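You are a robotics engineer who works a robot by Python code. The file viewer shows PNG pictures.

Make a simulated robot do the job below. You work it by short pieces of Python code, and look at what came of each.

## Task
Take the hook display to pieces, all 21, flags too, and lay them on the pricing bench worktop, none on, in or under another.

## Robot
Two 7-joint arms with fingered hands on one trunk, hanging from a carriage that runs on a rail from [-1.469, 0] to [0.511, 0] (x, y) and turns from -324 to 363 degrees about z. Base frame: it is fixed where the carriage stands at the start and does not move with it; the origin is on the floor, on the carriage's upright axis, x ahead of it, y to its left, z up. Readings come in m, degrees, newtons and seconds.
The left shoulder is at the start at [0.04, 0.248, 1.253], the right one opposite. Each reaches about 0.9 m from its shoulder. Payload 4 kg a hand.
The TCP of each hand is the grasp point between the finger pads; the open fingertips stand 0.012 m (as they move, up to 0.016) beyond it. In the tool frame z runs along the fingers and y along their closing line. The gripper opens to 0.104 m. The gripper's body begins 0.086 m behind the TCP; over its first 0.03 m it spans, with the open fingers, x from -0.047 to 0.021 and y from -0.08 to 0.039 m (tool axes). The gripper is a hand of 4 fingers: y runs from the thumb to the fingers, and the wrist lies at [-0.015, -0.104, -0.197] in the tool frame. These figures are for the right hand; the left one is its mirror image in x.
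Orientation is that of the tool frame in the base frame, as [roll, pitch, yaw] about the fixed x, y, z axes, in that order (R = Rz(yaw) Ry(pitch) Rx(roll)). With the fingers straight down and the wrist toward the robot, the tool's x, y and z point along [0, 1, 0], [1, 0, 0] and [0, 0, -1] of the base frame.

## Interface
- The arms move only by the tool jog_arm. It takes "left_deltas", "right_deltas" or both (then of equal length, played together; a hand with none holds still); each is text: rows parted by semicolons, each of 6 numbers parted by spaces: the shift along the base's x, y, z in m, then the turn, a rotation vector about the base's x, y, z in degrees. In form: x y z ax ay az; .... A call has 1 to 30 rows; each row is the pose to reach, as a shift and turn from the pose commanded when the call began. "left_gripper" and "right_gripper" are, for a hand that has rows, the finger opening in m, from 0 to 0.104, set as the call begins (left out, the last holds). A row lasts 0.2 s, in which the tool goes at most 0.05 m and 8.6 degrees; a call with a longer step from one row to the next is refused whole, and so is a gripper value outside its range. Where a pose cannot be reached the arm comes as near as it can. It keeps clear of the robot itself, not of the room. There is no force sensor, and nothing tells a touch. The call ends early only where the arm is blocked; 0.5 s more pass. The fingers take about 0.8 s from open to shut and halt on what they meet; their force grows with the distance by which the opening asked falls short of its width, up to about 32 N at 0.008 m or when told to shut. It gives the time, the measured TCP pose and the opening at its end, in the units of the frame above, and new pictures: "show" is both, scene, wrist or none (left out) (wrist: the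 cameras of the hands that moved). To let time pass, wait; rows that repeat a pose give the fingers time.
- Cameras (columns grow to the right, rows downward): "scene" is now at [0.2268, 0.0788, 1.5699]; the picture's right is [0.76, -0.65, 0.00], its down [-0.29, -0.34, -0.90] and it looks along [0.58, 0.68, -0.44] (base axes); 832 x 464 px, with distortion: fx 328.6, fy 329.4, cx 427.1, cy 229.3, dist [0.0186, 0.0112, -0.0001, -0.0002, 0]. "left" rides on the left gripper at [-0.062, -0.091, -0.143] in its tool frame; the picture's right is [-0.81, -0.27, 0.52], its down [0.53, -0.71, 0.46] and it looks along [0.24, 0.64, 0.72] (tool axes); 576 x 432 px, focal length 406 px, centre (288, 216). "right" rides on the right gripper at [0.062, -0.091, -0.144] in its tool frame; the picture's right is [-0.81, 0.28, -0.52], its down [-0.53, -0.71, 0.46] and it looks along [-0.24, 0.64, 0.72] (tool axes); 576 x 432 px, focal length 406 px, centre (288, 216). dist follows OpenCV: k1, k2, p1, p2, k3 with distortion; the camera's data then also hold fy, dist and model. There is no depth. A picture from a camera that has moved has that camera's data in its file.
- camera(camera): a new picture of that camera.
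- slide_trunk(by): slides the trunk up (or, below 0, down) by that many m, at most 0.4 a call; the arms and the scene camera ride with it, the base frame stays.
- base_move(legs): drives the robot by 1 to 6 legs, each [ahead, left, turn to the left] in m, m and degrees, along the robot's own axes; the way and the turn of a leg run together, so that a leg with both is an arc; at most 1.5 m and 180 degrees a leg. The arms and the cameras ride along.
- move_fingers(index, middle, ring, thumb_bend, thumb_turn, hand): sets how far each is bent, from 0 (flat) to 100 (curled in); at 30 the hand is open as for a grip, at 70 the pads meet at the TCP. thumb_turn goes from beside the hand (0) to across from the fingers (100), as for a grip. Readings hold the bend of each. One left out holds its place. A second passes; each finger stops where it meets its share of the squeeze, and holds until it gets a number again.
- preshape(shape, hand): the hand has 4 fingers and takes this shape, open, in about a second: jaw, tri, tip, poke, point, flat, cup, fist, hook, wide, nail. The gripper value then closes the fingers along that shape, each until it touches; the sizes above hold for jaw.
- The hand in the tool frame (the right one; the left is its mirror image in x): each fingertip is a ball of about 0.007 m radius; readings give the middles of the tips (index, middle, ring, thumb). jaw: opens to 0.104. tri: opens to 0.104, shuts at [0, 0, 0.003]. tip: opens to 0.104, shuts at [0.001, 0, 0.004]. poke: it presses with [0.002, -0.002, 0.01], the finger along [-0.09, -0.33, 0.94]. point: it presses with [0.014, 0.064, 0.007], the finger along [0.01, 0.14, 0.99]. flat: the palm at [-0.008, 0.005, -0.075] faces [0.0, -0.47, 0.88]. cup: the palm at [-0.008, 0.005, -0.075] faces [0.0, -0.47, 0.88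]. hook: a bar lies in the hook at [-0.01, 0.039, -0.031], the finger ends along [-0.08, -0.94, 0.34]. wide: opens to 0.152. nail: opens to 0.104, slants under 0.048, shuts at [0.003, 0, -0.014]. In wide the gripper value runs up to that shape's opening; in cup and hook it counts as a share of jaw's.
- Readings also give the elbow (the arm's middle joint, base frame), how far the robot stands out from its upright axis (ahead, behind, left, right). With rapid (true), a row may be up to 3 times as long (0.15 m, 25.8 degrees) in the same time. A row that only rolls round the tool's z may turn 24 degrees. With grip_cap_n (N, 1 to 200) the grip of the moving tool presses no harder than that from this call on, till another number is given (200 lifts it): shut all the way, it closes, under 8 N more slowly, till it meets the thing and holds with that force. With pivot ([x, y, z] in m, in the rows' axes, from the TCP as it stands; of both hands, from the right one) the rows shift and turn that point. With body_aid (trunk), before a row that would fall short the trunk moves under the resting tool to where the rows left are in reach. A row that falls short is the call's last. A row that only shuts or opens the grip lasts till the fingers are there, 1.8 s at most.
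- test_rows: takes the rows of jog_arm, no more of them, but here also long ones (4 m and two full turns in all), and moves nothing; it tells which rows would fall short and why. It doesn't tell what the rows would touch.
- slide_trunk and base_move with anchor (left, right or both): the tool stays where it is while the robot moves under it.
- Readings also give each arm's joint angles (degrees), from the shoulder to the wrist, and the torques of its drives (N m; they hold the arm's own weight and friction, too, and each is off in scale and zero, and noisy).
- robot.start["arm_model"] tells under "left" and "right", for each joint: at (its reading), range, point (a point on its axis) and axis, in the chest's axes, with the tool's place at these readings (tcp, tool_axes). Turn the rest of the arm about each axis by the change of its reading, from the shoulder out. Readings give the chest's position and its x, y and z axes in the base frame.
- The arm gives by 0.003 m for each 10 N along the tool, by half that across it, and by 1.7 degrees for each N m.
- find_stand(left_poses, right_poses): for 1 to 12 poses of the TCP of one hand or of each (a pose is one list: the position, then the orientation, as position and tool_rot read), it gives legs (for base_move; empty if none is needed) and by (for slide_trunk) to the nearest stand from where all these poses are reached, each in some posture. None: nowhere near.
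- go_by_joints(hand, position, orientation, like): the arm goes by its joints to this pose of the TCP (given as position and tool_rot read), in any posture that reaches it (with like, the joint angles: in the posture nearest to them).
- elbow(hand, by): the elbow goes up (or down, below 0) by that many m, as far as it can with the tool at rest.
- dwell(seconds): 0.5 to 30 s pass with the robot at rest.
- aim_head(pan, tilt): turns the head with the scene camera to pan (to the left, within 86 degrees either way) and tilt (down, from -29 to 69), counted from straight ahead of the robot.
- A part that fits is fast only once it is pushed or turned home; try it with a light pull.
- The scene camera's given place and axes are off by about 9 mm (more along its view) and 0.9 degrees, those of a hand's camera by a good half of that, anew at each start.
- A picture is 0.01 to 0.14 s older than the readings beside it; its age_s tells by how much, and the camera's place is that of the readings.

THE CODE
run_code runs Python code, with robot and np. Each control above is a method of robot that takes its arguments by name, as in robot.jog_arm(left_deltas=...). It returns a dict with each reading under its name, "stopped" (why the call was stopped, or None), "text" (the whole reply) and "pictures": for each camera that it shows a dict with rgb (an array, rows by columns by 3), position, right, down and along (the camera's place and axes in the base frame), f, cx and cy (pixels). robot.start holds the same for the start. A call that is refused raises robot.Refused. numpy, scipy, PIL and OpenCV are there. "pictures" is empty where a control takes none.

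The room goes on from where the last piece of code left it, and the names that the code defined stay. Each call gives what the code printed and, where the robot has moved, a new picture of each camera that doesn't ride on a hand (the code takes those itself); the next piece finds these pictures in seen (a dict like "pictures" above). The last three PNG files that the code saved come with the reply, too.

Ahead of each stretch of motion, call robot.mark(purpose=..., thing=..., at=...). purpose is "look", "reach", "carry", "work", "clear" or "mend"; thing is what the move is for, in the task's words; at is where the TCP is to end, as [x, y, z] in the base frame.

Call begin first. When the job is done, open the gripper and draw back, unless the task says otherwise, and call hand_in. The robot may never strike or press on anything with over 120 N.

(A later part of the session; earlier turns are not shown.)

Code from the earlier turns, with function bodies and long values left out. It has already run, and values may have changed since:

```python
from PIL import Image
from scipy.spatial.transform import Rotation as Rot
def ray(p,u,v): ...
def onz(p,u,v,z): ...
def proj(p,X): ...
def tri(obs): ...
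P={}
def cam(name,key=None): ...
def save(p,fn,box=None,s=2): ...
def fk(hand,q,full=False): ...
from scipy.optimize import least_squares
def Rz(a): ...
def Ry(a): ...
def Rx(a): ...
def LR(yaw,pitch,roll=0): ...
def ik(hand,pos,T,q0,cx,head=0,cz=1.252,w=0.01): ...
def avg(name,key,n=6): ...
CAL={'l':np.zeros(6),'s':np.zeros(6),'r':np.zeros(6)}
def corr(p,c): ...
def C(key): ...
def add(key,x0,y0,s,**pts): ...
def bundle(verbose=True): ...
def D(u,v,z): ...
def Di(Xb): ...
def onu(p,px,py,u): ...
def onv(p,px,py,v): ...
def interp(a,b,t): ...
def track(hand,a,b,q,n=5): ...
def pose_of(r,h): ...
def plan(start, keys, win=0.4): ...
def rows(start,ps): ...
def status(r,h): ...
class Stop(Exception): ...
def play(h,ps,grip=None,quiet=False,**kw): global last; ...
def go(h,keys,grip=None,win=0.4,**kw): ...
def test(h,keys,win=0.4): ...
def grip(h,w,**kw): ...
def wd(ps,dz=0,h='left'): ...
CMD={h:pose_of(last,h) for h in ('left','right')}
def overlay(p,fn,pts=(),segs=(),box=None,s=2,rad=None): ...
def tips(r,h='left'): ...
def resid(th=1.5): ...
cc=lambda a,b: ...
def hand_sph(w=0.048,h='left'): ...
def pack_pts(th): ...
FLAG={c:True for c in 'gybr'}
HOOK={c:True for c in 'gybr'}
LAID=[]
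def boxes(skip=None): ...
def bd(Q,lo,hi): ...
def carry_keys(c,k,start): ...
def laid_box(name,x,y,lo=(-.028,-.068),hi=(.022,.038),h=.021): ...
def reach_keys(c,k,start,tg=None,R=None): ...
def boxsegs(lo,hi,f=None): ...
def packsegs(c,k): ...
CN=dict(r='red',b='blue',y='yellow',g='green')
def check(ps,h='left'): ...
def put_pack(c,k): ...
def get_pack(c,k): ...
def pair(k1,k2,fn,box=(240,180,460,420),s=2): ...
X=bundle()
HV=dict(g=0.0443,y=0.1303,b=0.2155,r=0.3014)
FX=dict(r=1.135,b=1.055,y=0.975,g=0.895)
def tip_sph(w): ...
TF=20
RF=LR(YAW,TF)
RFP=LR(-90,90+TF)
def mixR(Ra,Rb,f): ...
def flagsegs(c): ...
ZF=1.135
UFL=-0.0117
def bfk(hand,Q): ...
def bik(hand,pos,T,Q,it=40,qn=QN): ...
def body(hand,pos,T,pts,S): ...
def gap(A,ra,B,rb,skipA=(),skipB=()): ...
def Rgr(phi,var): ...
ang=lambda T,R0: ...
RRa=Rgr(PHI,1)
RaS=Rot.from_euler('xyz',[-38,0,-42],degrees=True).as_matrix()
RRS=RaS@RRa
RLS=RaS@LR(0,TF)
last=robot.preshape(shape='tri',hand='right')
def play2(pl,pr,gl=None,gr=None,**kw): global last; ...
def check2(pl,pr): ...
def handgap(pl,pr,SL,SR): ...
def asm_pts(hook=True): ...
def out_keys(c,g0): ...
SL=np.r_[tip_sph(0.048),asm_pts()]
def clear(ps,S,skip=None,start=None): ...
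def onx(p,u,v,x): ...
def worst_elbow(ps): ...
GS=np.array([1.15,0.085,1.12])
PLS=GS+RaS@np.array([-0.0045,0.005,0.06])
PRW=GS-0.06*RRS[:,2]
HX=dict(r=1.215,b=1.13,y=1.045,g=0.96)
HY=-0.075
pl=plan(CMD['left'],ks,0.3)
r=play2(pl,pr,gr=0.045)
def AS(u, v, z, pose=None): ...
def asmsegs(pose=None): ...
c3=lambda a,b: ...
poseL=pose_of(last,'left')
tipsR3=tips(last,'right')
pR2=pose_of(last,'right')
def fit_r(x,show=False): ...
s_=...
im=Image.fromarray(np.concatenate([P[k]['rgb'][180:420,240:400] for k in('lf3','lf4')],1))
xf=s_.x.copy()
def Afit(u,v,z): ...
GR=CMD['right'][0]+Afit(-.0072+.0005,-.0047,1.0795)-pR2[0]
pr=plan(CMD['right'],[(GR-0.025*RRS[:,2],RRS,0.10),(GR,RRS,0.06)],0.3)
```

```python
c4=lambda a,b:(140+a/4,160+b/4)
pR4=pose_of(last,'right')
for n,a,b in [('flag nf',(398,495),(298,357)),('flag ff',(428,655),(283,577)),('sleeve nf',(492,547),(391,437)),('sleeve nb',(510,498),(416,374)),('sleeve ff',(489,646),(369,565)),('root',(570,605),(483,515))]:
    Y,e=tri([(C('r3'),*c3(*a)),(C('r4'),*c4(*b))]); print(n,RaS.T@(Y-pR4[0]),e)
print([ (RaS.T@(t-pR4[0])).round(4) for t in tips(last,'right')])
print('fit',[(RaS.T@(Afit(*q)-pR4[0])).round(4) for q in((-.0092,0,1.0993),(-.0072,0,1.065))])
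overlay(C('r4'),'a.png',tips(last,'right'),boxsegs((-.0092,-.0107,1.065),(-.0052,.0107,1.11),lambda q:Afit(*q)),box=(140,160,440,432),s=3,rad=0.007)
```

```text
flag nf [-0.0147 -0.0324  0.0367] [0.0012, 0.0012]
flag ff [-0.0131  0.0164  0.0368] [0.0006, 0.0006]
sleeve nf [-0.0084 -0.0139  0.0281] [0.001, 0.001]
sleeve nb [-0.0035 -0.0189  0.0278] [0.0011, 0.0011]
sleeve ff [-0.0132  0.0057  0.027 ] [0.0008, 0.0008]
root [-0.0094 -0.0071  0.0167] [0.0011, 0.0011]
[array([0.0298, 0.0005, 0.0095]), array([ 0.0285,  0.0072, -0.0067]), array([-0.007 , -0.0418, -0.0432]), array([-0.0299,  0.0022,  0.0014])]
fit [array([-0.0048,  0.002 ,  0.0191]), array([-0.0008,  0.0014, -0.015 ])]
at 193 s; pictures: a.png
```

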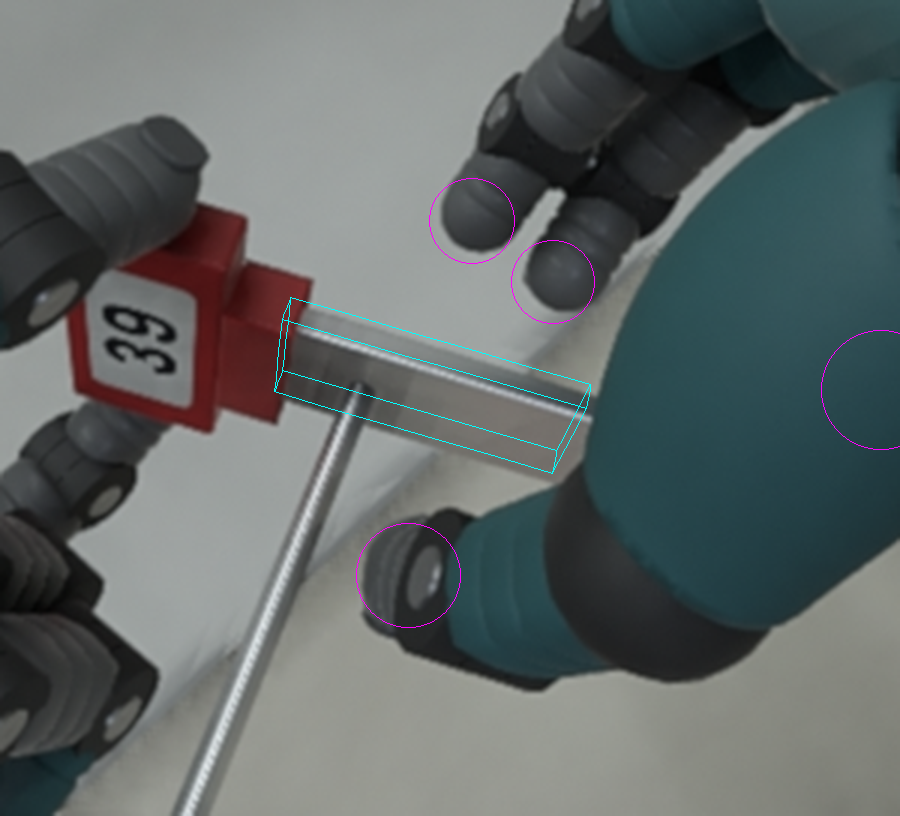

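```python
mod=[((-.0122,-.0247,1.1205),(298,357)),((-.0022,-.0247,1.1205),(328,289)),((-.0122,.0247,1.1205),(283,577)),((-.0122,.0247,1.1437),(101,521)),((-.0122,-.01375,1.1103),(391,437)),((-.0022,-.01375,1.1103),(416,374)),((-.0122,.01375,1.1103),(369,565)),((-.0092,0,1.0993),(483,515))]
def pnp(p,mod,base,cc):
    Y0=np.array([base(*m) for m,_ in mod]); c0=Y0.mean(0); uv=np.array([cc(*u) for _,u in mod])
    f=lambda x:np.r_[(proj(p,Rot.from_rotvec(np.radians(x[3:])).apply(Y0-c0)+c0+x[:3])-uv).ravel()/0.6,x[3:]/3]
    s=least_squares(f,np.zeros(6),x_scale=[.001]*3+[1]*3); return s.x,s.fun
x_,f_=pnp(C('r4'),mod,Afit,c4); print(RaS.T@x_[:3],RaS.T@x_[3:],f_.round(1))
overlay(C('s14'),'c.png',tips(last,'right'),boxsegs((-.0092,-.0107,1.065),(-.0052,.0107,1.11),lambda q:Afit(*q)),box=(500,210,600,300),s=9,rad=0.007)
```

```text
[ 0.0001  0.0006 -0.0022] [ 1.4177  0.0735 -0.3094] [ 0.3  1.1  1.7 -2.4  0.   0.6  0.8  0.9 -1.4  3.4  0.1 -2.  -0.1 -0.9 -1.4 -0.6  0.3 -0.3 -0.1]
at 193 s; pictures: c.png
```

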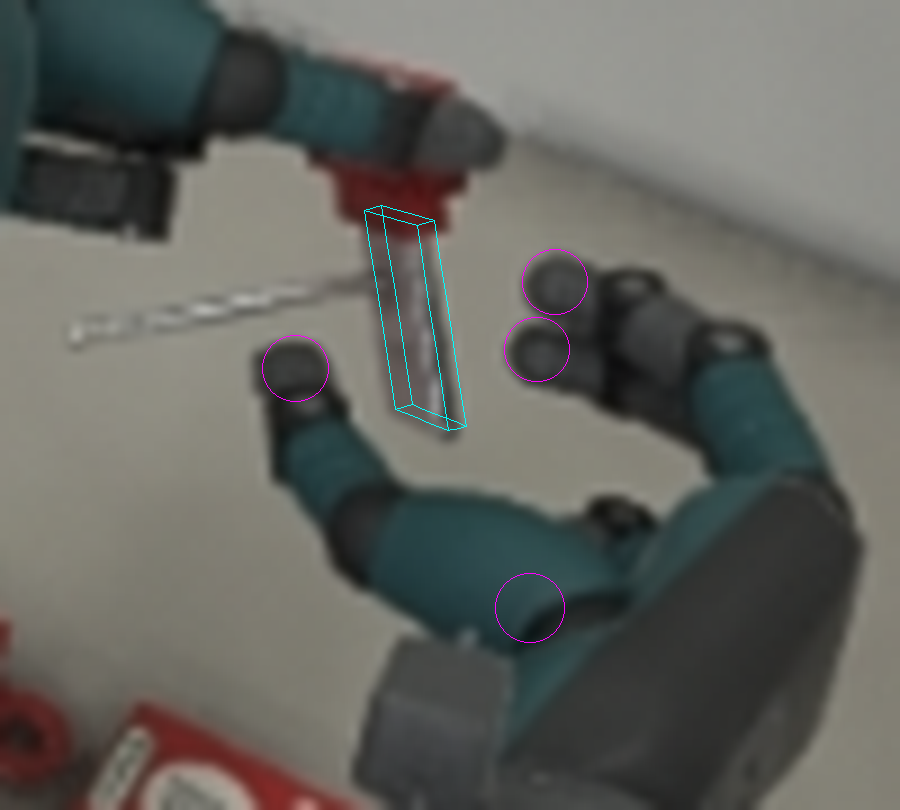

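```python
r=grip('right',0.0,grip_cap_n=20); print(r['right_fingertips'],r['left_fingertips'])
avg('right','r5',2); avg('left','lf5',2); save(P['r5'],'a.png',(140,160,440,432),3)
ft=np.array(r['right_fingertips']); print((ft[0,1]+ft[1,1])/2-ft[3,1])
```

```text
right t 195.3 pos [1.1549 0.0868 1.1233] err [ 1.5  1.7 -0.5] [-0.2 -0.   0.1] w 0.0001 q [47.0, 12.0, -64.0, 88.0, -20.0, -56.0, 149.0] elb [ 0.76 -0.29  1.12] chest z 1.3333  
[[0.0083, 0.0047, 0.0027], [-0.0099, 0.0061, 0.0057], [-0.0254, -0.0071, -0.0569], [-0.0012, -0.008, 0.003]] [[0.0002, 0.0288, 0.0046], [0.0089, -0.0017, -0.059], [0.026, -0.0036, -0.0659], [0.0012, -0.0323, 0.0032]]
0.0134
at 195 s; pictures: scene, a.png
```

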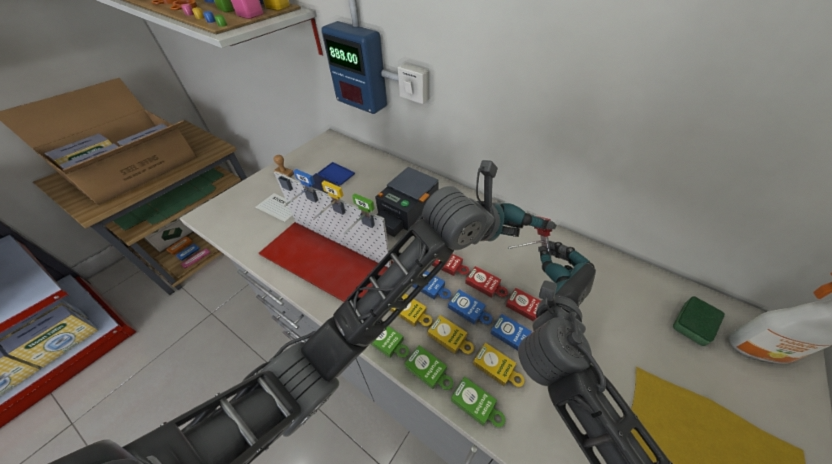

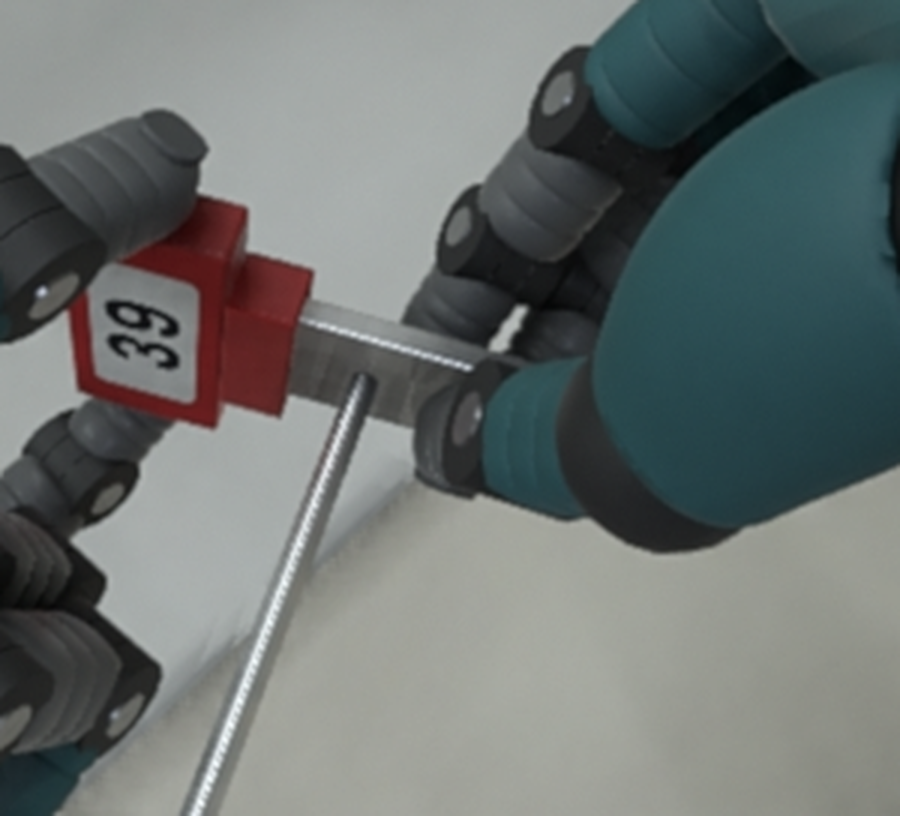

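```python
wp=RaS@np.array([-0.08,0,0.997])
pl=plan(CMD['left'],[(CMD['left'][0]+0.018*wp,RLS,0.015)],0.3); pr=plan(CMD['right'],[(CMD['right'][0]-0.012*wp,RRS,0.010)],0.3)
check2(pl,pr)
robot.mark(purpose='work',thing='red flag and its hook',at=pl[-1][0].tolist())
r=play2(pl,pr,grip_cap_n=20); print(r['right_fingertips'],r['left_fingertips'])
avg('right','r6',3); avg('left','lf6',2); save(P['r6'],'a.png',(60,120,440,432),3); pair('lf4','lf6','b.png',(240,180,400,420),3)
```

```text
left t 197.4 pos [1.1824 0.1281 1.1789] err [2.1 0.5 0.6] [-0.   0.2 -0.3] w 0.0396 q [35.0, 13.0, -15.0, 98.0, 24.0, -74.0, 115.0] elb [0.73 0.31 1.09] chest z 1.3333  
right t 197.4 pos [1.1493 0.078  1.1133] err [ 0.2 -0.9 -1.1] [-0.1  0.   0.2] w 0.0001 q [46.0, 13.0, -64.0, 89.0, -21.0, -56.0, 150.0] elb [ 0.76 -0.29  1.12] chest z 1.3333  
[[0.009, 0.0047, 0.0029], [-0.0097, 0.0056, 0.0052], [-0.0256, -0.0045, -0.0659], [-0.0002, -0.0077, 0.003]] [[0.0004, 0.0275, 0.004], [0.0089, -0.0017, -0.059], [0.026, -0.0036, -0.0659], [-0.0015, -0.0308, 0.0036]]
at 197 s; pictures: scene, a.png, b.png
```

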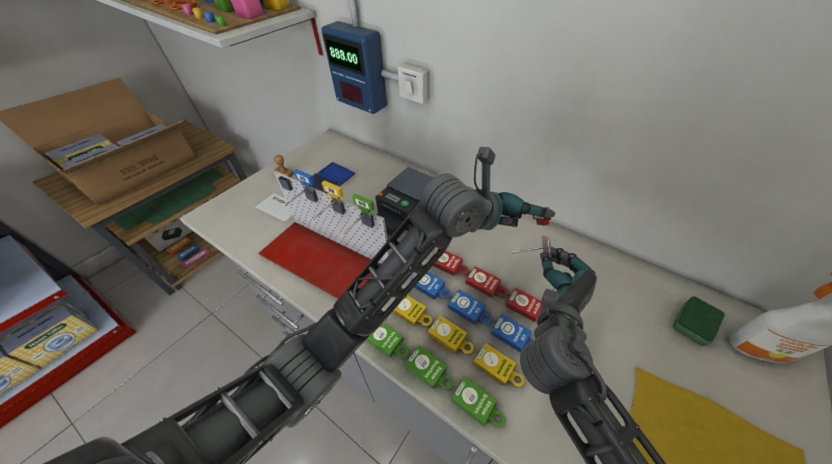

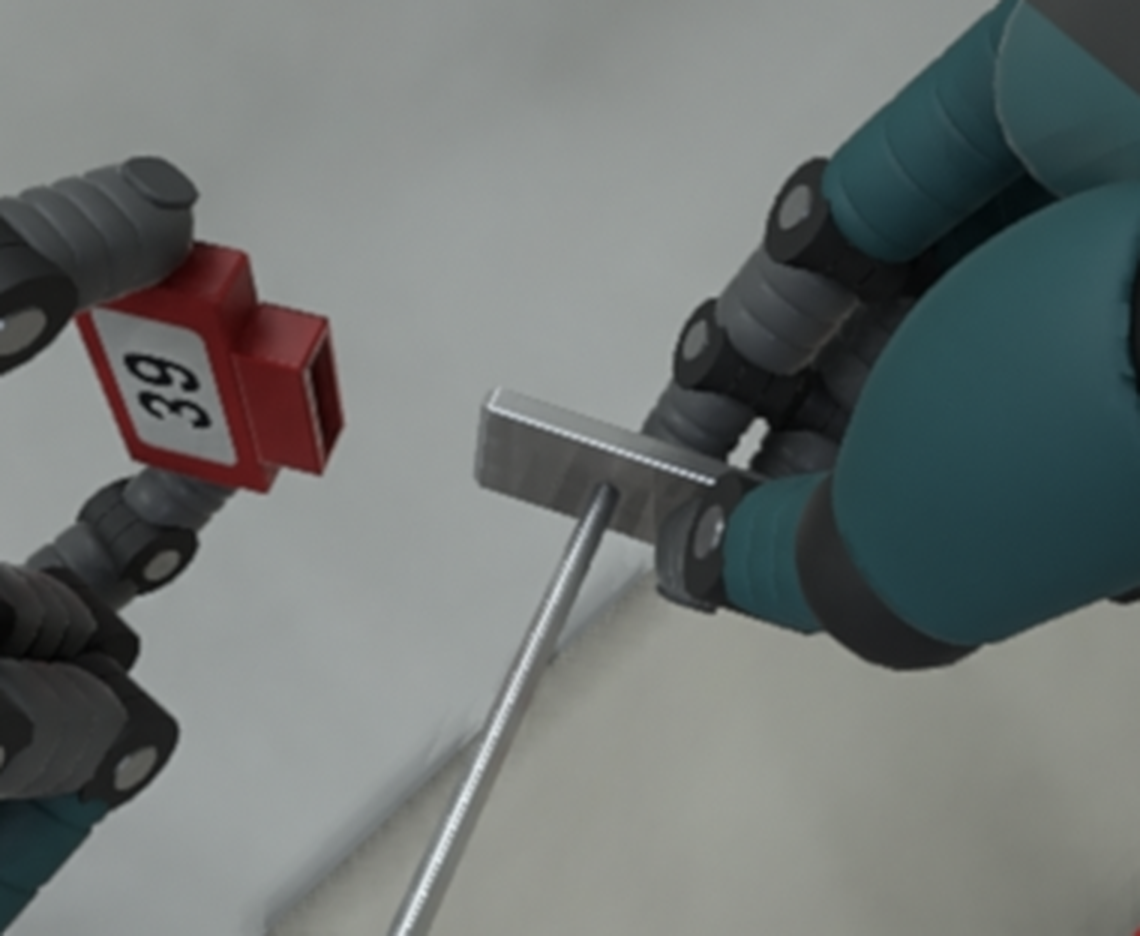

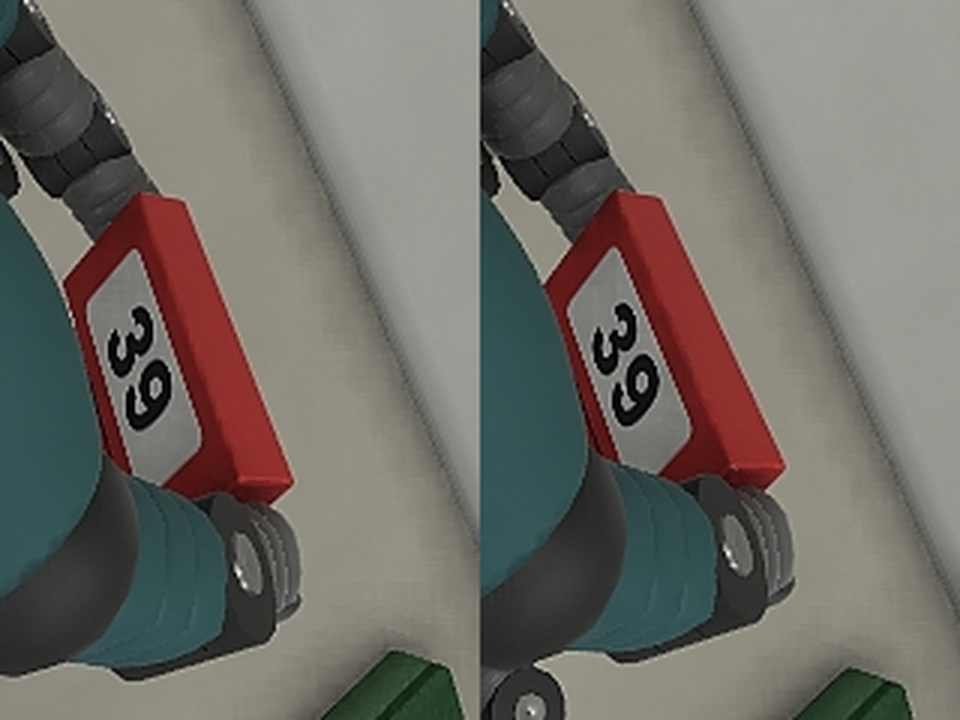

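```python
RaP=Rz(-42)@Ry(-8.5)@Rx(-90); RRP=RaP@RRa
FY=0.368
def hook_pts():
    g=np.array([[u,v,w] for u in(-.003,.002) for v in(-.009,.0127) for w in(-.016,.039)]+[[u,.002,.019] for u in(-.025,-.05,-.076)])
    return np.c_[g@RRa,np.full(len(g),0.001)]
def place_paths(c,zh=0.9155):
    tl=np.array([FX[c],FY,0.9112]); tr=np.array([HX[c],HY,zh]); s=CMD['left']
    mid=(s[0]+tl)/2*[1,1,0]+[0.0,-0.01,1.10]
    kl=[(mid,mixR(s[1],RFP,0.55),0.2),(tl+[0,0,0.06],RFP,0.2),(tl+[0,0,0.015],RFP,0.13),(tl,RFP,0.04)]
    kr=[(tr+[0,0,0.06],RRP,0.11),(tr+[0,0,0.015],RRP,0.10),(tr,RRP,0.04)]
    return plan(s,kl,0.3),plan(CMD['right'],kr,0.3)
SLf=np.r_[tip_sph(0.048),asm_pts(False)]; SRh=np.r_[hand_sph(0.002,'right'),hook_pts()]
pl,pr=place_paths('r')
print(len(pl),len(pr),wd(pl,0.08),worst_elbow(pr).min()); print(clear(pl,SLf)); print(clear(pr,SRh)); print(handgap(pl,pr,SLf,SRh))
check2(pl,pr)
print((pr[-1][0]+SRh[:,:3]@RRP.T-SRh[:,3:]*[0,0,1])[[0,1,7,9,-1,-4,-5,-8,-9]])
```

```text
20 16 [0.49 0.5  0.5  0.51 0.51 0.52 0.52 0.53 0.53 0.53 0.53 0.54 0.54 0.54 0.54 0.55 0.56 0.56 0.57 0.57] -0.335
[((3.6, 18, 1), 'r0'), ((6.2, 18, 10), 'b0'), ((42.8, 18, 15), 'board'), ((43.3, 17, 22), 'foot')]
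[((23.8, 14, 27), 'r2'), ((78.1, 14, 27), 'b2'), ((115.3, 14, 15), 'y2'), ((128.9, 6, 27), 'r1')]
(0.024, 0, [27, 18])
[[ 1.2275 -0.073   0.9088]
 [ 1.2171 -0.0861  0.9022]
 [ 1.2029 -0.1142  0.9226]
 [ 1.2102 -0.0691  0.9041]
 [ 1.1721 -0.0108  0.9013]
 [ 1.244  -0.0486  0.9022]
 [ 1.2072 -0.0895  0.9022]
 [ 1.2403 -0.0453  0.9015]
 [ 1.2035 -0.0862  0.9015]]
at 197 s; pictures: scene
```

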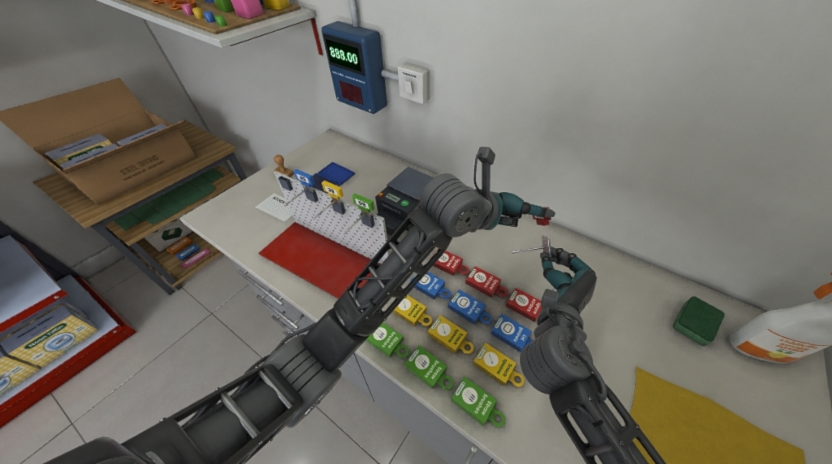

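```python
FY=0.375
pl,pr=place_paths('r'); print(clear(pl,SLf)); check2(pl,pr)
robot.mark(purpose='carry',thing='red flag and its hook',at=pl[-1][0].tolist())
r=play2(pl,pr); print(r['right_fingertips'],r['left_fingertips'],r['stands out'])
avg('right','r7',2); avg('left','lf7',2)
save(P['r7'],'a.png',(100,160,440,432),3); save(P['lf7'],'b.png',(200,160,480,432),3)
```

```text
[((10.0, 18, 1), 'r0'), ((12.3, 18, 10), 'b0'), ((35.9, 18, 15), 'board'), ((38.1, 17, 22), 'foot')]
left t 201.7 pos [1.1351 0.3748 0.913 ] err [ 0.1 -0.2  1.8] [-0.1  0.2  0.1] w 0.0394 q [39.0, 41.0, -47.0, 77.0, 20.0, -61.0, 27.0] elb [0.7  0.44 1.14] chest z 1.3332  
right t 201.7 pos [ 1.2145 -0.0751  0.9164] err [-0.5 -0.1  0.9] [-0.1 -0.1 -0.1] w 0.0001 q [56.0, 8.0, -73.0, 53.0, 6.0, -61.0, 109.0] elb [ 0.79 -0.27  1.16] chest z 1.3332  
[[0.0091, 0.0062, 0.0026], [-0.0086, 0.0048, 0.0042], [-0.0256, -0.0045, -0.0659], [-0.0002, -0.0077, 0.003]] [[0.0004, 0.0275, 0.004], [0.0089, -0.0017, -0.059], [0.026, -0.0036, -0.0659], [0.0011, -0.0318, 0.0029]] [0.764, 0.094, 0.524, 0.344]
at 202 s; pictures: scene, a.png, b.png
```

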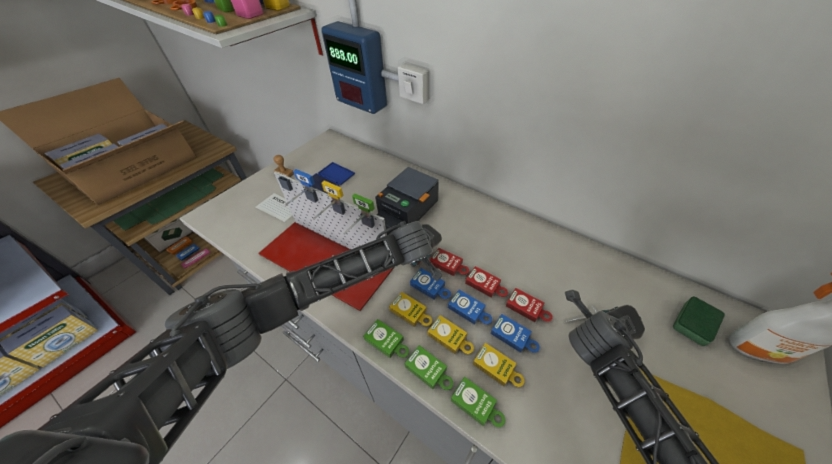

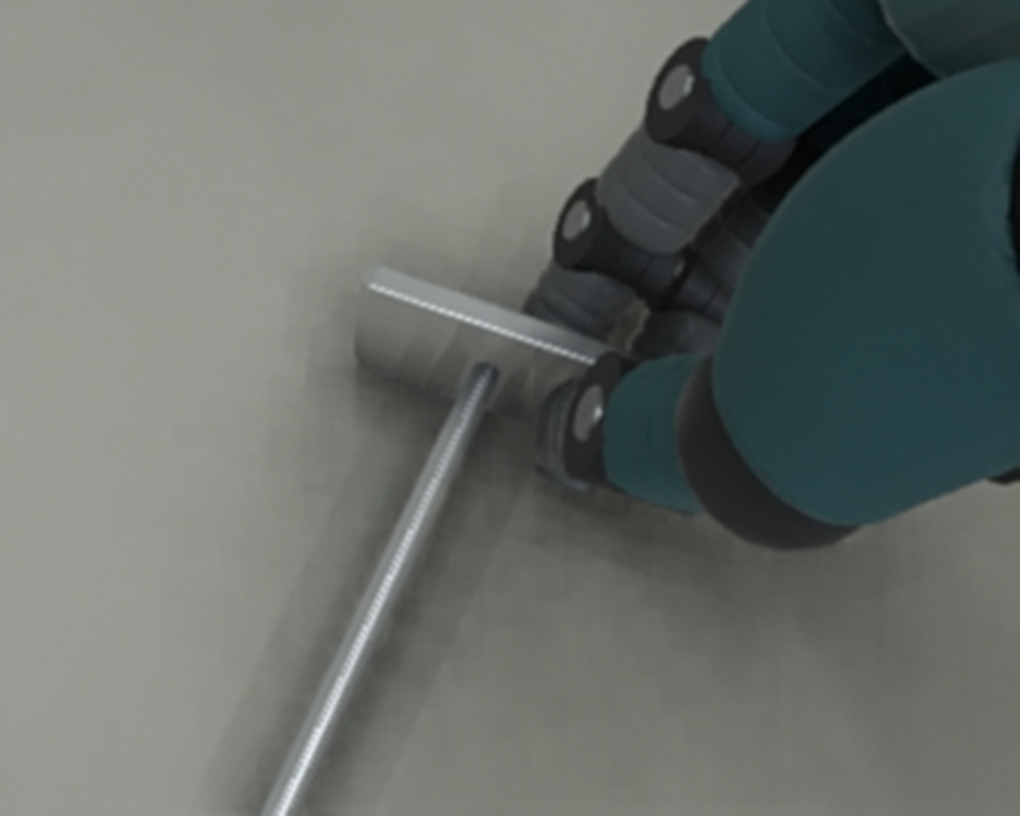

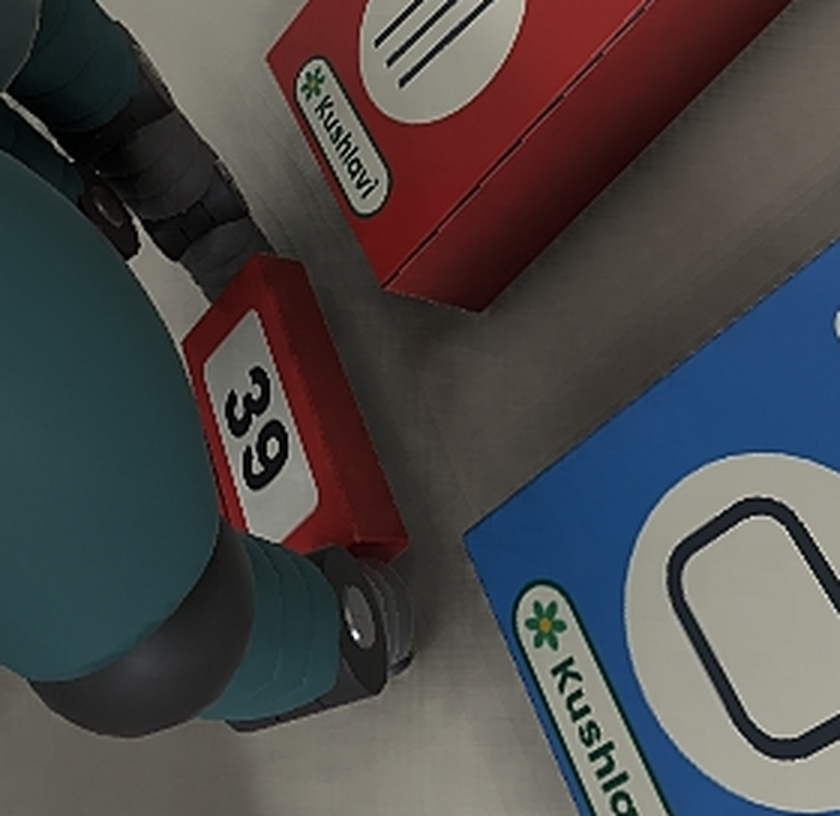

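```python
robot.mark(purpose='clear',thing='red flag and its hook',at=CMD['left'][0].tolist())
r=play2([CMD['left']],[CMD['right']],gl=0.068,gr=0.03)
avg('right','r8',2); avg('left','lf8',2)
pair('r7','r8','a.png',(160,190,380,432),3); pair('lf7','lf8','b.png',(230,200,400,420),3)
```

```text
left t 203.4 pos [1.1352 0.3749 0.9131] err [ 0.2 -0.1  1.9] [-0.2  0.2  0.1] w 0.0474 q [39.0, 41.0, -47.0, 77.0, 20.0, -61.0, 27.0] elb [0.7  0.44 1.14] chest z 1.3332  
right t 203.4 pos [ 1.215  -0.0737  0.917 ] err [0.  1.3 1.5] [-0.   0.1 -0.1] w 0.031 q [56.0, 8.0, -73.0, 53.0, 6.0, -61.0, 109.0] elb [ 0.79 -0.27  1.16] chest z 1.3332
at 203 s; pictures: scene, a.png, b.png
```

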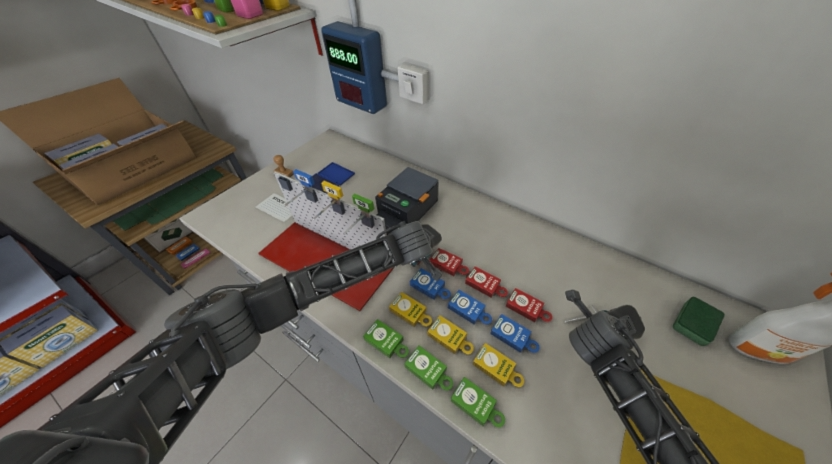

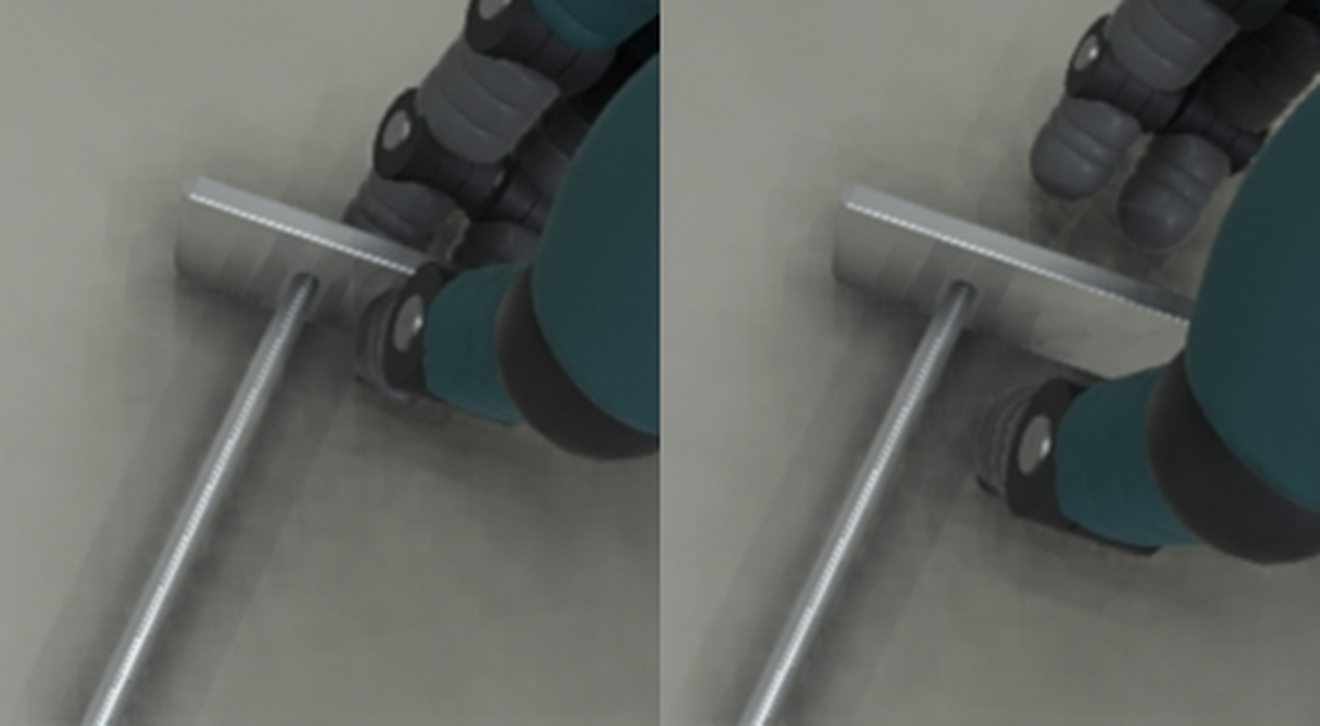

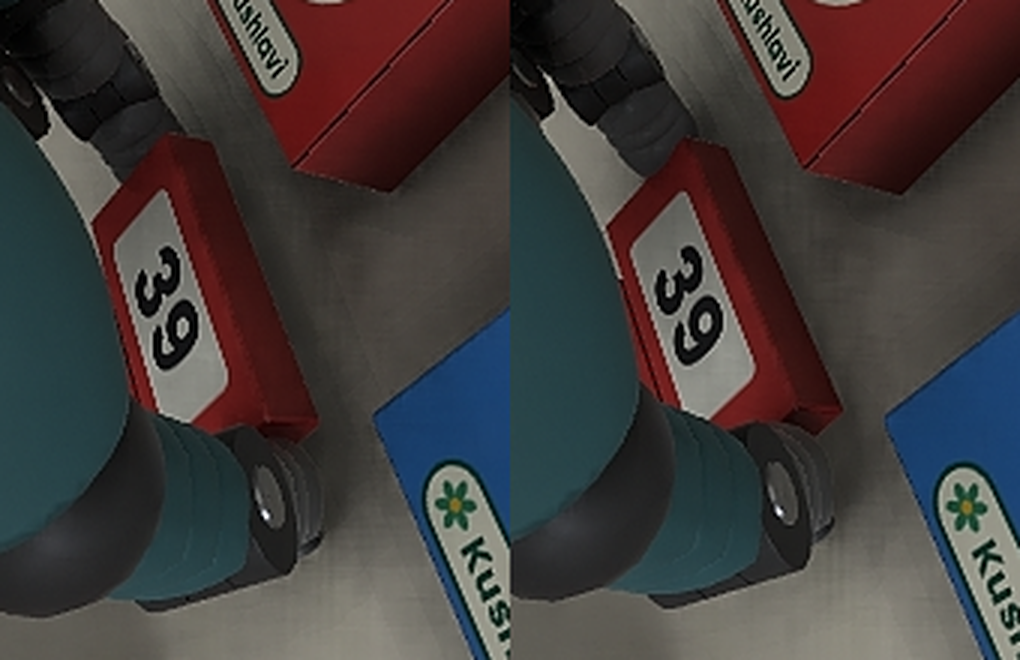

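```python
print(last['left_fingertips'],last['left_bend'],last['left_joint torques']); print([t.round(4) for t in tips(last)])
print(last['text'][-600:])
save(avg('left','lf9',3),'a.png',(200,140,460,432),4)
```

```text
[[-0.0007, 0.0321, 0.0038], [0.009, -0.0038, -0.0533], [0.0247, -0.0068, -0.0614], [-0.0002, -0.0288, 0.0027]] [50.0, 97.0, 99.0, 52.0, 100.0] [13.67, 6.03, 6.97, 3.46, -0.28, -0.08, -0.07]
[array([1.1673, 0.3756, 0.9092]), array([1.1316, 0.3653, 0.9663]), array([1.1286, 0.3773, 0.9793]), array([1.1064, 0.3756, 0.9106])]
-0.0005, -0.0243, 0.0031]]
right_joint angles: [56.3, 8.0, -72.8, 53.0, 6.2, -61.4, 109.0]
right_joint torques: [16.96, -0.63, 5.28, 1.58, -0.36, 0.08, 0.25]
right_elbow: [0.7938, -0.2651, 1.16]
left joints allow a turn about the tool's z of: [80.0, -100.0]
right joints allow a turn about the tool's z of: [30.0, -110.0]
trunk travel left (down, up): [-0.455, 0.308]
robot x, y, heading: [0.4784, -0.0032, -0.1]
stands out: [0.775, 0.094, 0.524, 0.345]
chest position: [0.4777, -0.0004, 1.3332]
chest axes: [[1.0, -0.006, 0.0004], [0.006, 1.0, 0.0], [-0.0004, 0.0, 1.0]]
head pan, tilt: [34.9, 47.9]
at 203 s; pictures: a.png
```

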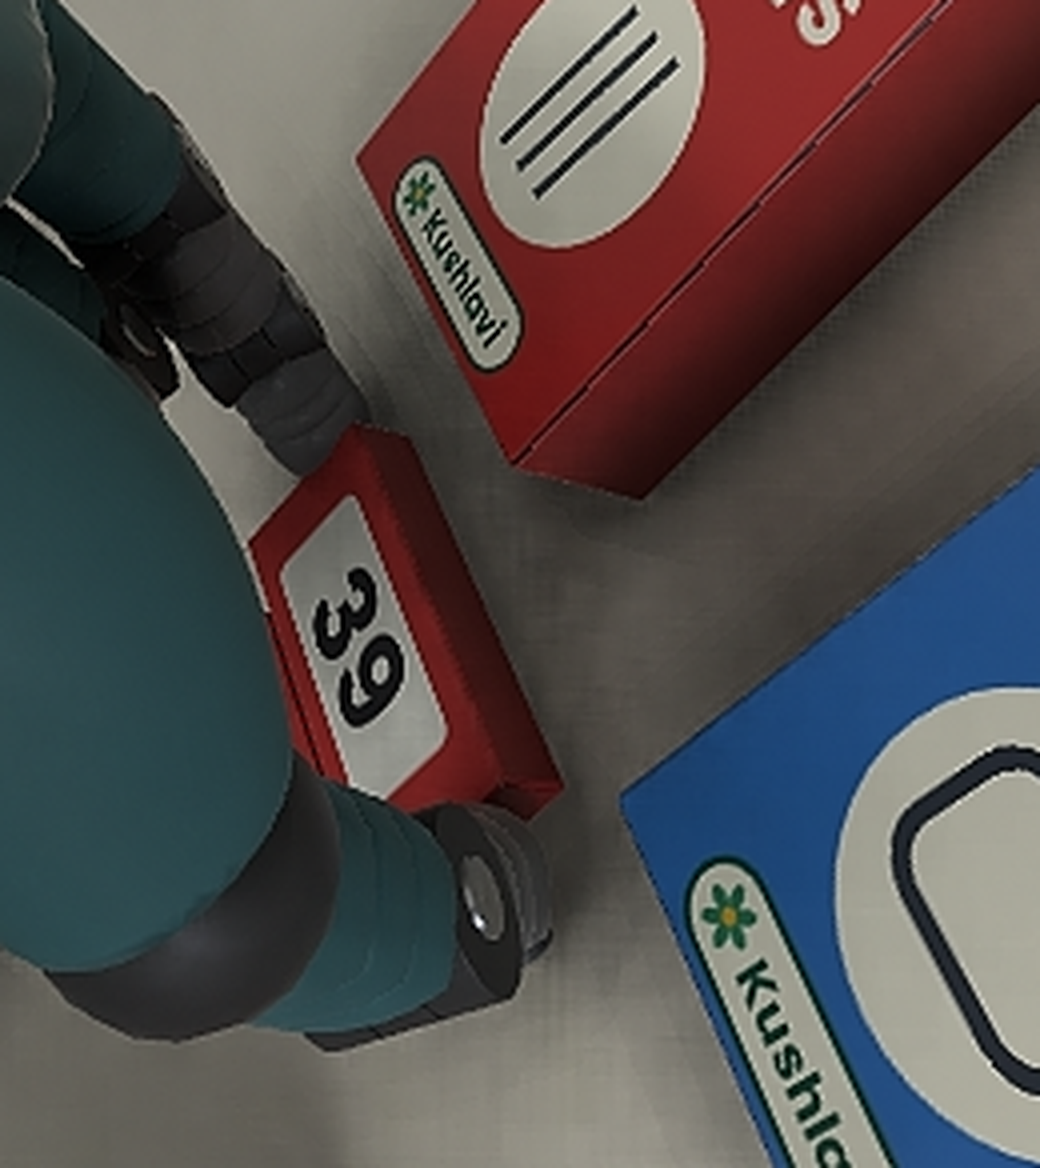

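```python
s=CMD['left']
robot.mark(purpose='clear',thing='red flag',at=(s[0]+[0,0,0.012]).tolist())
r=play('left',[(s[0]+[0,0,z],s[1]) for z in(0.003,0.005,0.008,0.012)],grip=0.072); print(r['left_fingertips'])
save(avg('left','lf10',2),'a.png',(200,140,460,432),3)
```

```text
left t 204.7 pos [1.1363 0.3753 0.9245] err [1.3 0.3 1.3] [-0.2  0.3  0.1] w 0.0745 q [40.0, 41.0, -46.0, 78.0, 21.0, -62.0, 27.0] elb [0.7  0.44 1.15] chest z 1.3331  
[[-0.0001, 0.0433, 0.0041], [0.0089, -0.0038, -0.0477], [0.0244, -0.0064, -0.0569], [-0.0001, -0.0435, 0.0022]]
at 205 s; pictures: scene, a.png
```

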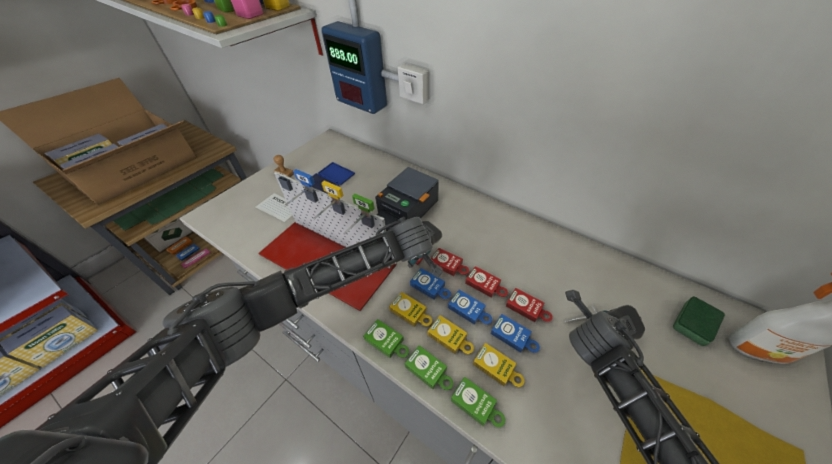

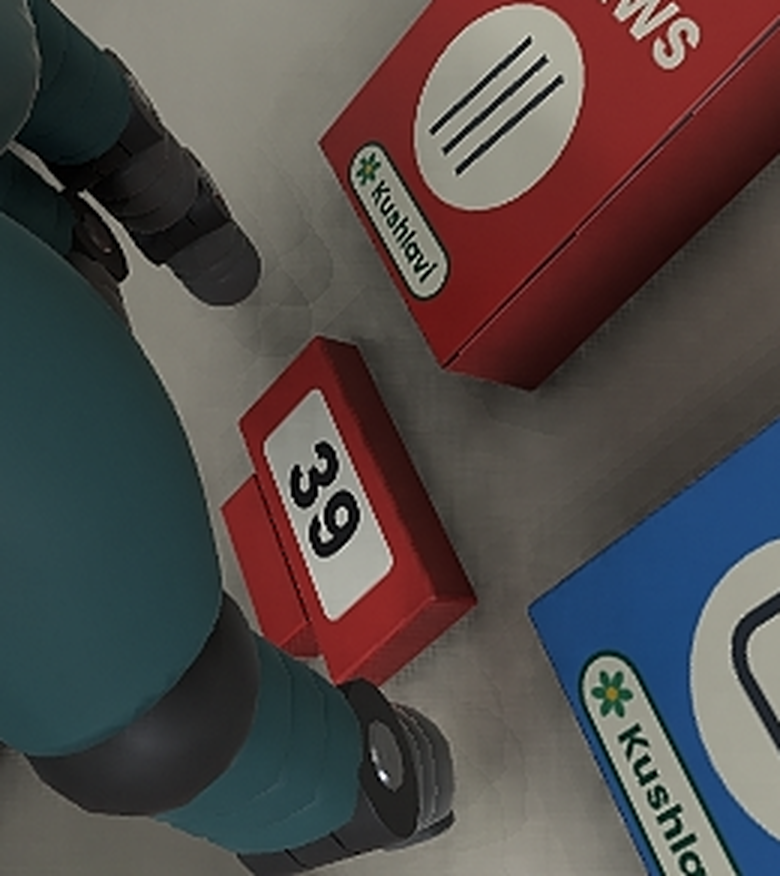

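```python
def laid_small(c):
    LAID.append((c+'flagL',(FX[c]-.027,FY-.01,.9),(FX[c]+.025,FY+.026,.911)))
    LAID.append((c+'hookP',(HX[c]-.014,HY-.016,.9),(HX[c]+.03,HY+.032,.923)))
    LAID.append((c+'hookR',(HX[c]-.045,HY+.01,.9),(HX[c]+.015,HY+.067,.913)))
laid_small('r')
def flag_paths(c):
    s=CMD['left']; tg=D(UFL-0.0003,HV[c]+0.001,ZF); f={'b':0.25,'y':0.15,'g':0.0}[c]
    p0=s[0]*[1,1,0]
    kl=[(s[0]+[0,0,0.02],s[1],0.06),(p0+[0,-0.008,0.98],s[1],0.18),
        (np.array([min(p0[0],1.03)*0.5+0.49,0.345,1.15]),mixR(RF,s[1],0.55),0.22)]
    if c!='g': kl.append((D(-0.07,0.05,1.185),mixR(RF,s[1],f),0.22))
    kl+=[(D(-0.068,HV[c]+0.001,1.162),RF,0.2),(D(-0.04,HV[c]+0.001,1.146),RF,0.12),(tg,RF,0.06)]
    s=CMD['right']
    kr=[(s[0]+[0,0,0.025],s[1],0.07),(s[0]+[0,0,0.06],s[1],0.15),(PRW,RRS,0.13,30)]
    return plan(CMD['left'],kl,0.3),plan(CMD['right'],kr,0.3),tg
def get_flag(c,run=True):
    pl,pr,tg=flag_paths(c)
    cl=clear(pl[1:],tip_sph(0.072)); print(len(pl),len(pr),wd(pl,0.08).min(),worst_elbow(pr).min(),cl,clear(pr[2:],hand_sph(0.045,'right'))[:2],handgap(pl,pr,tip_sph(0.072),hand_sph(0.045,'right')))
    print('on the way',clear(pl[1:-4],tip_sph(0.072)))
    check2(pl,pr)
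    if not run: return
    robot.mark(purpose='reach',thing=CN[c]+' flag',at=tg.tolist())
    play2(pl,pr,gl=0.068,gr=0.04)
    avg('left','lfa'+c,2)
    r=grip('left',0.0,grip_cap_n=12); print([Di(t) for t in tips(last)][::3])
    avg('left','lfg'+c,2); overlay(C('lfg'+c),'a.png',tips(last),flagsegs(c),box=(230,170,430,420),s=3,rad=0.007)
    return tg
get_flag('b',False)
```

```text
24 14 0.31 -0.37 [((7.0, 21, 6), 'brod'), ((9.5, 20, 9), 'bflag'), ((10.7, 21, 9), 'yflag'), ((20.3, 21, 4), 'bplate')] [((20.1, 0, 9), 'rhookP'), ((29.1, 0, 9), 'rhookR')] (0.209, 8, [16, 16])
on the way [((23.4, 5, 5), 'board'), ((25.4, 0, 0), 'r0'), ((26.6, 0, 9), 'b0'), ((27.4, 0, 0), 'rflagL')]
at 205 s; pictures: scene
```

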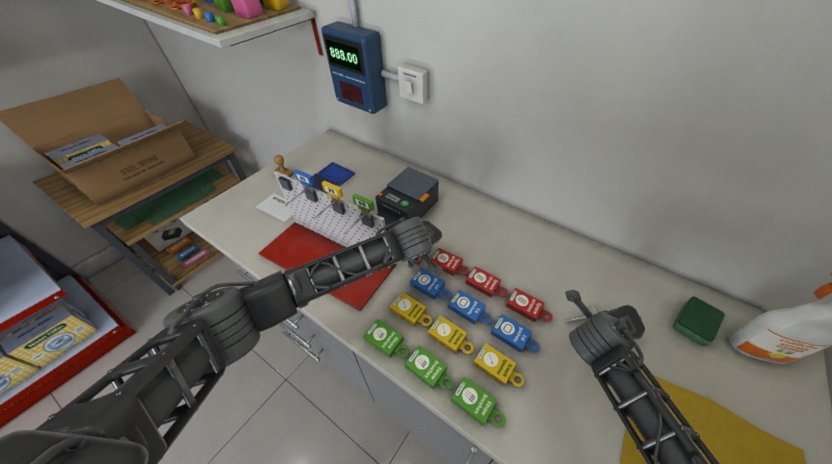

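```python
tg=get_flag('b')
```

```text
24 14 0.31 -0.37 [((7.0, 21, 6), 'brod'), ((9.5, 20, 9), 'bflag'), ((10.7, 21, 9), 'yflag'), ((20.3, 21, 4), 'bplate')] [((20.1, 0, 9), 'rhookP'), ((29.1, 0, 9), 'rhookR')] (0.209, 8, [16, 16])
on the way [((23.4, 5, 5), 'board'), ((25.4, 0, 0), 'r0'), ((26.6, 0, 9), 'b0'), ((27.4, 0, 0), 'rflagL')]
left t 210.0 pos [1.0313 0.6314 1.1343] err [ 1.2 -1.1 -0.7] [ 0.2  0.1 -0.4] w 0.0699 q [-11.0, 45.0, 21.0, 108.0, -6.0, -53.0, 132.0] elb [0.51 0.48 1.11] chest z 1.3328  
right t 210.0 pos [1.1117 0.0415 1.1365] err [ 0.3 -0.6 -0. ] [ 0.2 -0.1  0.2] w 0.0422 q [44.0, 21.0, -64.0, 103.0, -18.0, -61.0, 148.0] elb [ 0.74 -0.34  1.12] chest z 1.3328  
left t 211.9 pos [1.0316 0.6312 1.1342] err [ 1.5 -1.3 -0.8] [ 0.1  0.1 -0.3] w 0.0444 q [-11.0, 45.0, 21.0, 108.0, -6.0, -53.0, 132.0] elb [0.51 0.48 1.11] chest z 1.3326  
[array([-0.006 ,  0.2432,  1.1332]), array([-0.0077,  0.1844,  1.1333])]
at 212 s; pictures: scene, a.png
```

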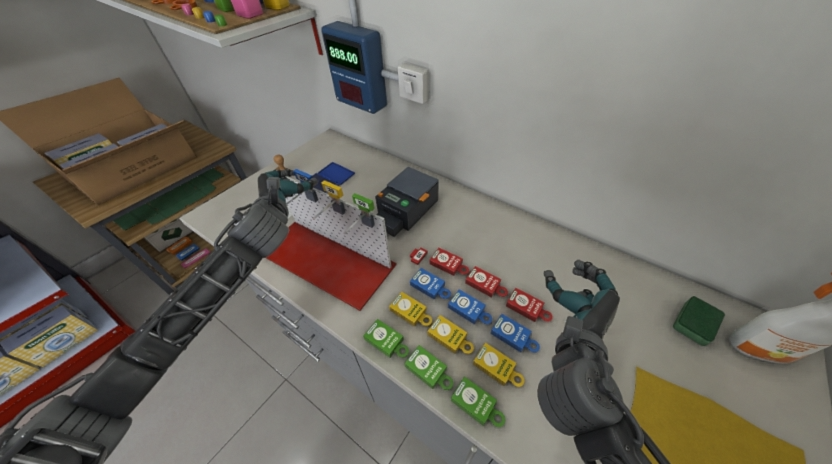

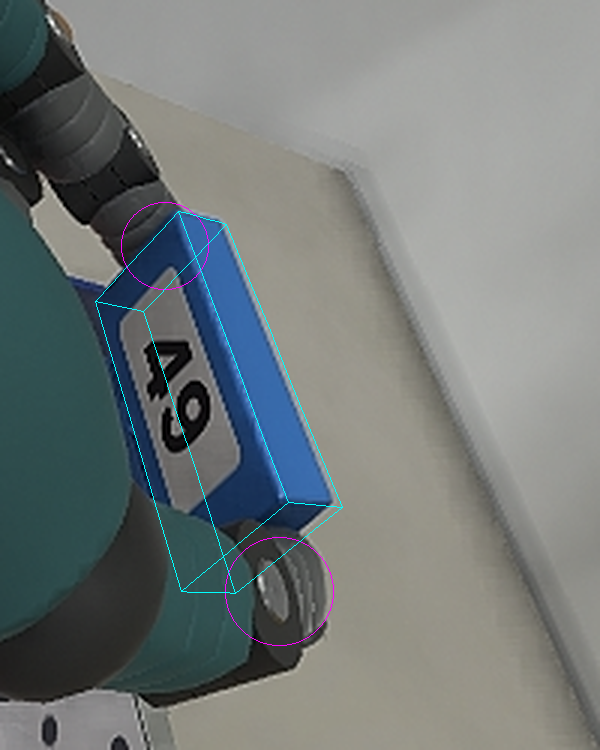

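```python
def bring(c,tg):
    ks=out_keys(c,tg); pl=plan(CMD['left'],ks,0.3)
    cl=clear(pl[6:],SL,c); print(len(pl),wd(pl,0.08).min(),cl,handgap(pl,[],SL,hand_sph(0.045,'right')))
    if cl[0][0][0]<8: raise Stop()
    check(pl)
    robot.mark(purpose='carry',thing=CN[c]+' flag with its hook',at=PLS.tolist())
    r=play('left',pl); FLAG[c]=HOOK[c]=False; print(r['left_fingertips'][::3])
    avg('right','rw'+c,4); avg('scene','sw'+c,3)
    im=Image.fromarray(np.concatenate([P[k]['rgb'][220:432,90:290] for k in('r3','rw'+c)],1)); im.resize((im.width*3,im.height*3),Image.LANCZOS).save('a.png')
    im=Image.fromarray(np.concatenate([P[k]['rgb'][205:295,495:605] for k in('s13','sw'+c)],1)); im.resize((im.width*5,im.height*5),Image.LANCZOS).save('b.png')
bring('b',tg)
```

```text
24 0.33 [((20.5, 2, 30), 'yflag'), ((21.1, 4, 32), 'gflag'), ((29.1, 0, 30), 'board'), ((37.3, 5, 32), 'gplate')] (0.043, 23, [30, 1])
left t 217.1 pos [1.1755 0.1197 1.1638] err [ 1.5  1.3 -0.4] [ 0.3 -0.1  0.1] w 0.0439 q [37.0, 23.0, -25.0, 99.0, 28.0, -68.0, 125.0] elb [0.72 0.36 1.11] chest z 1.333  
[[-0.0005, 0.0282, 0.0045], [-0.0003, -0.0307, 0.0031]]
at 217 s; pictures: scene, a.png, b.png
```

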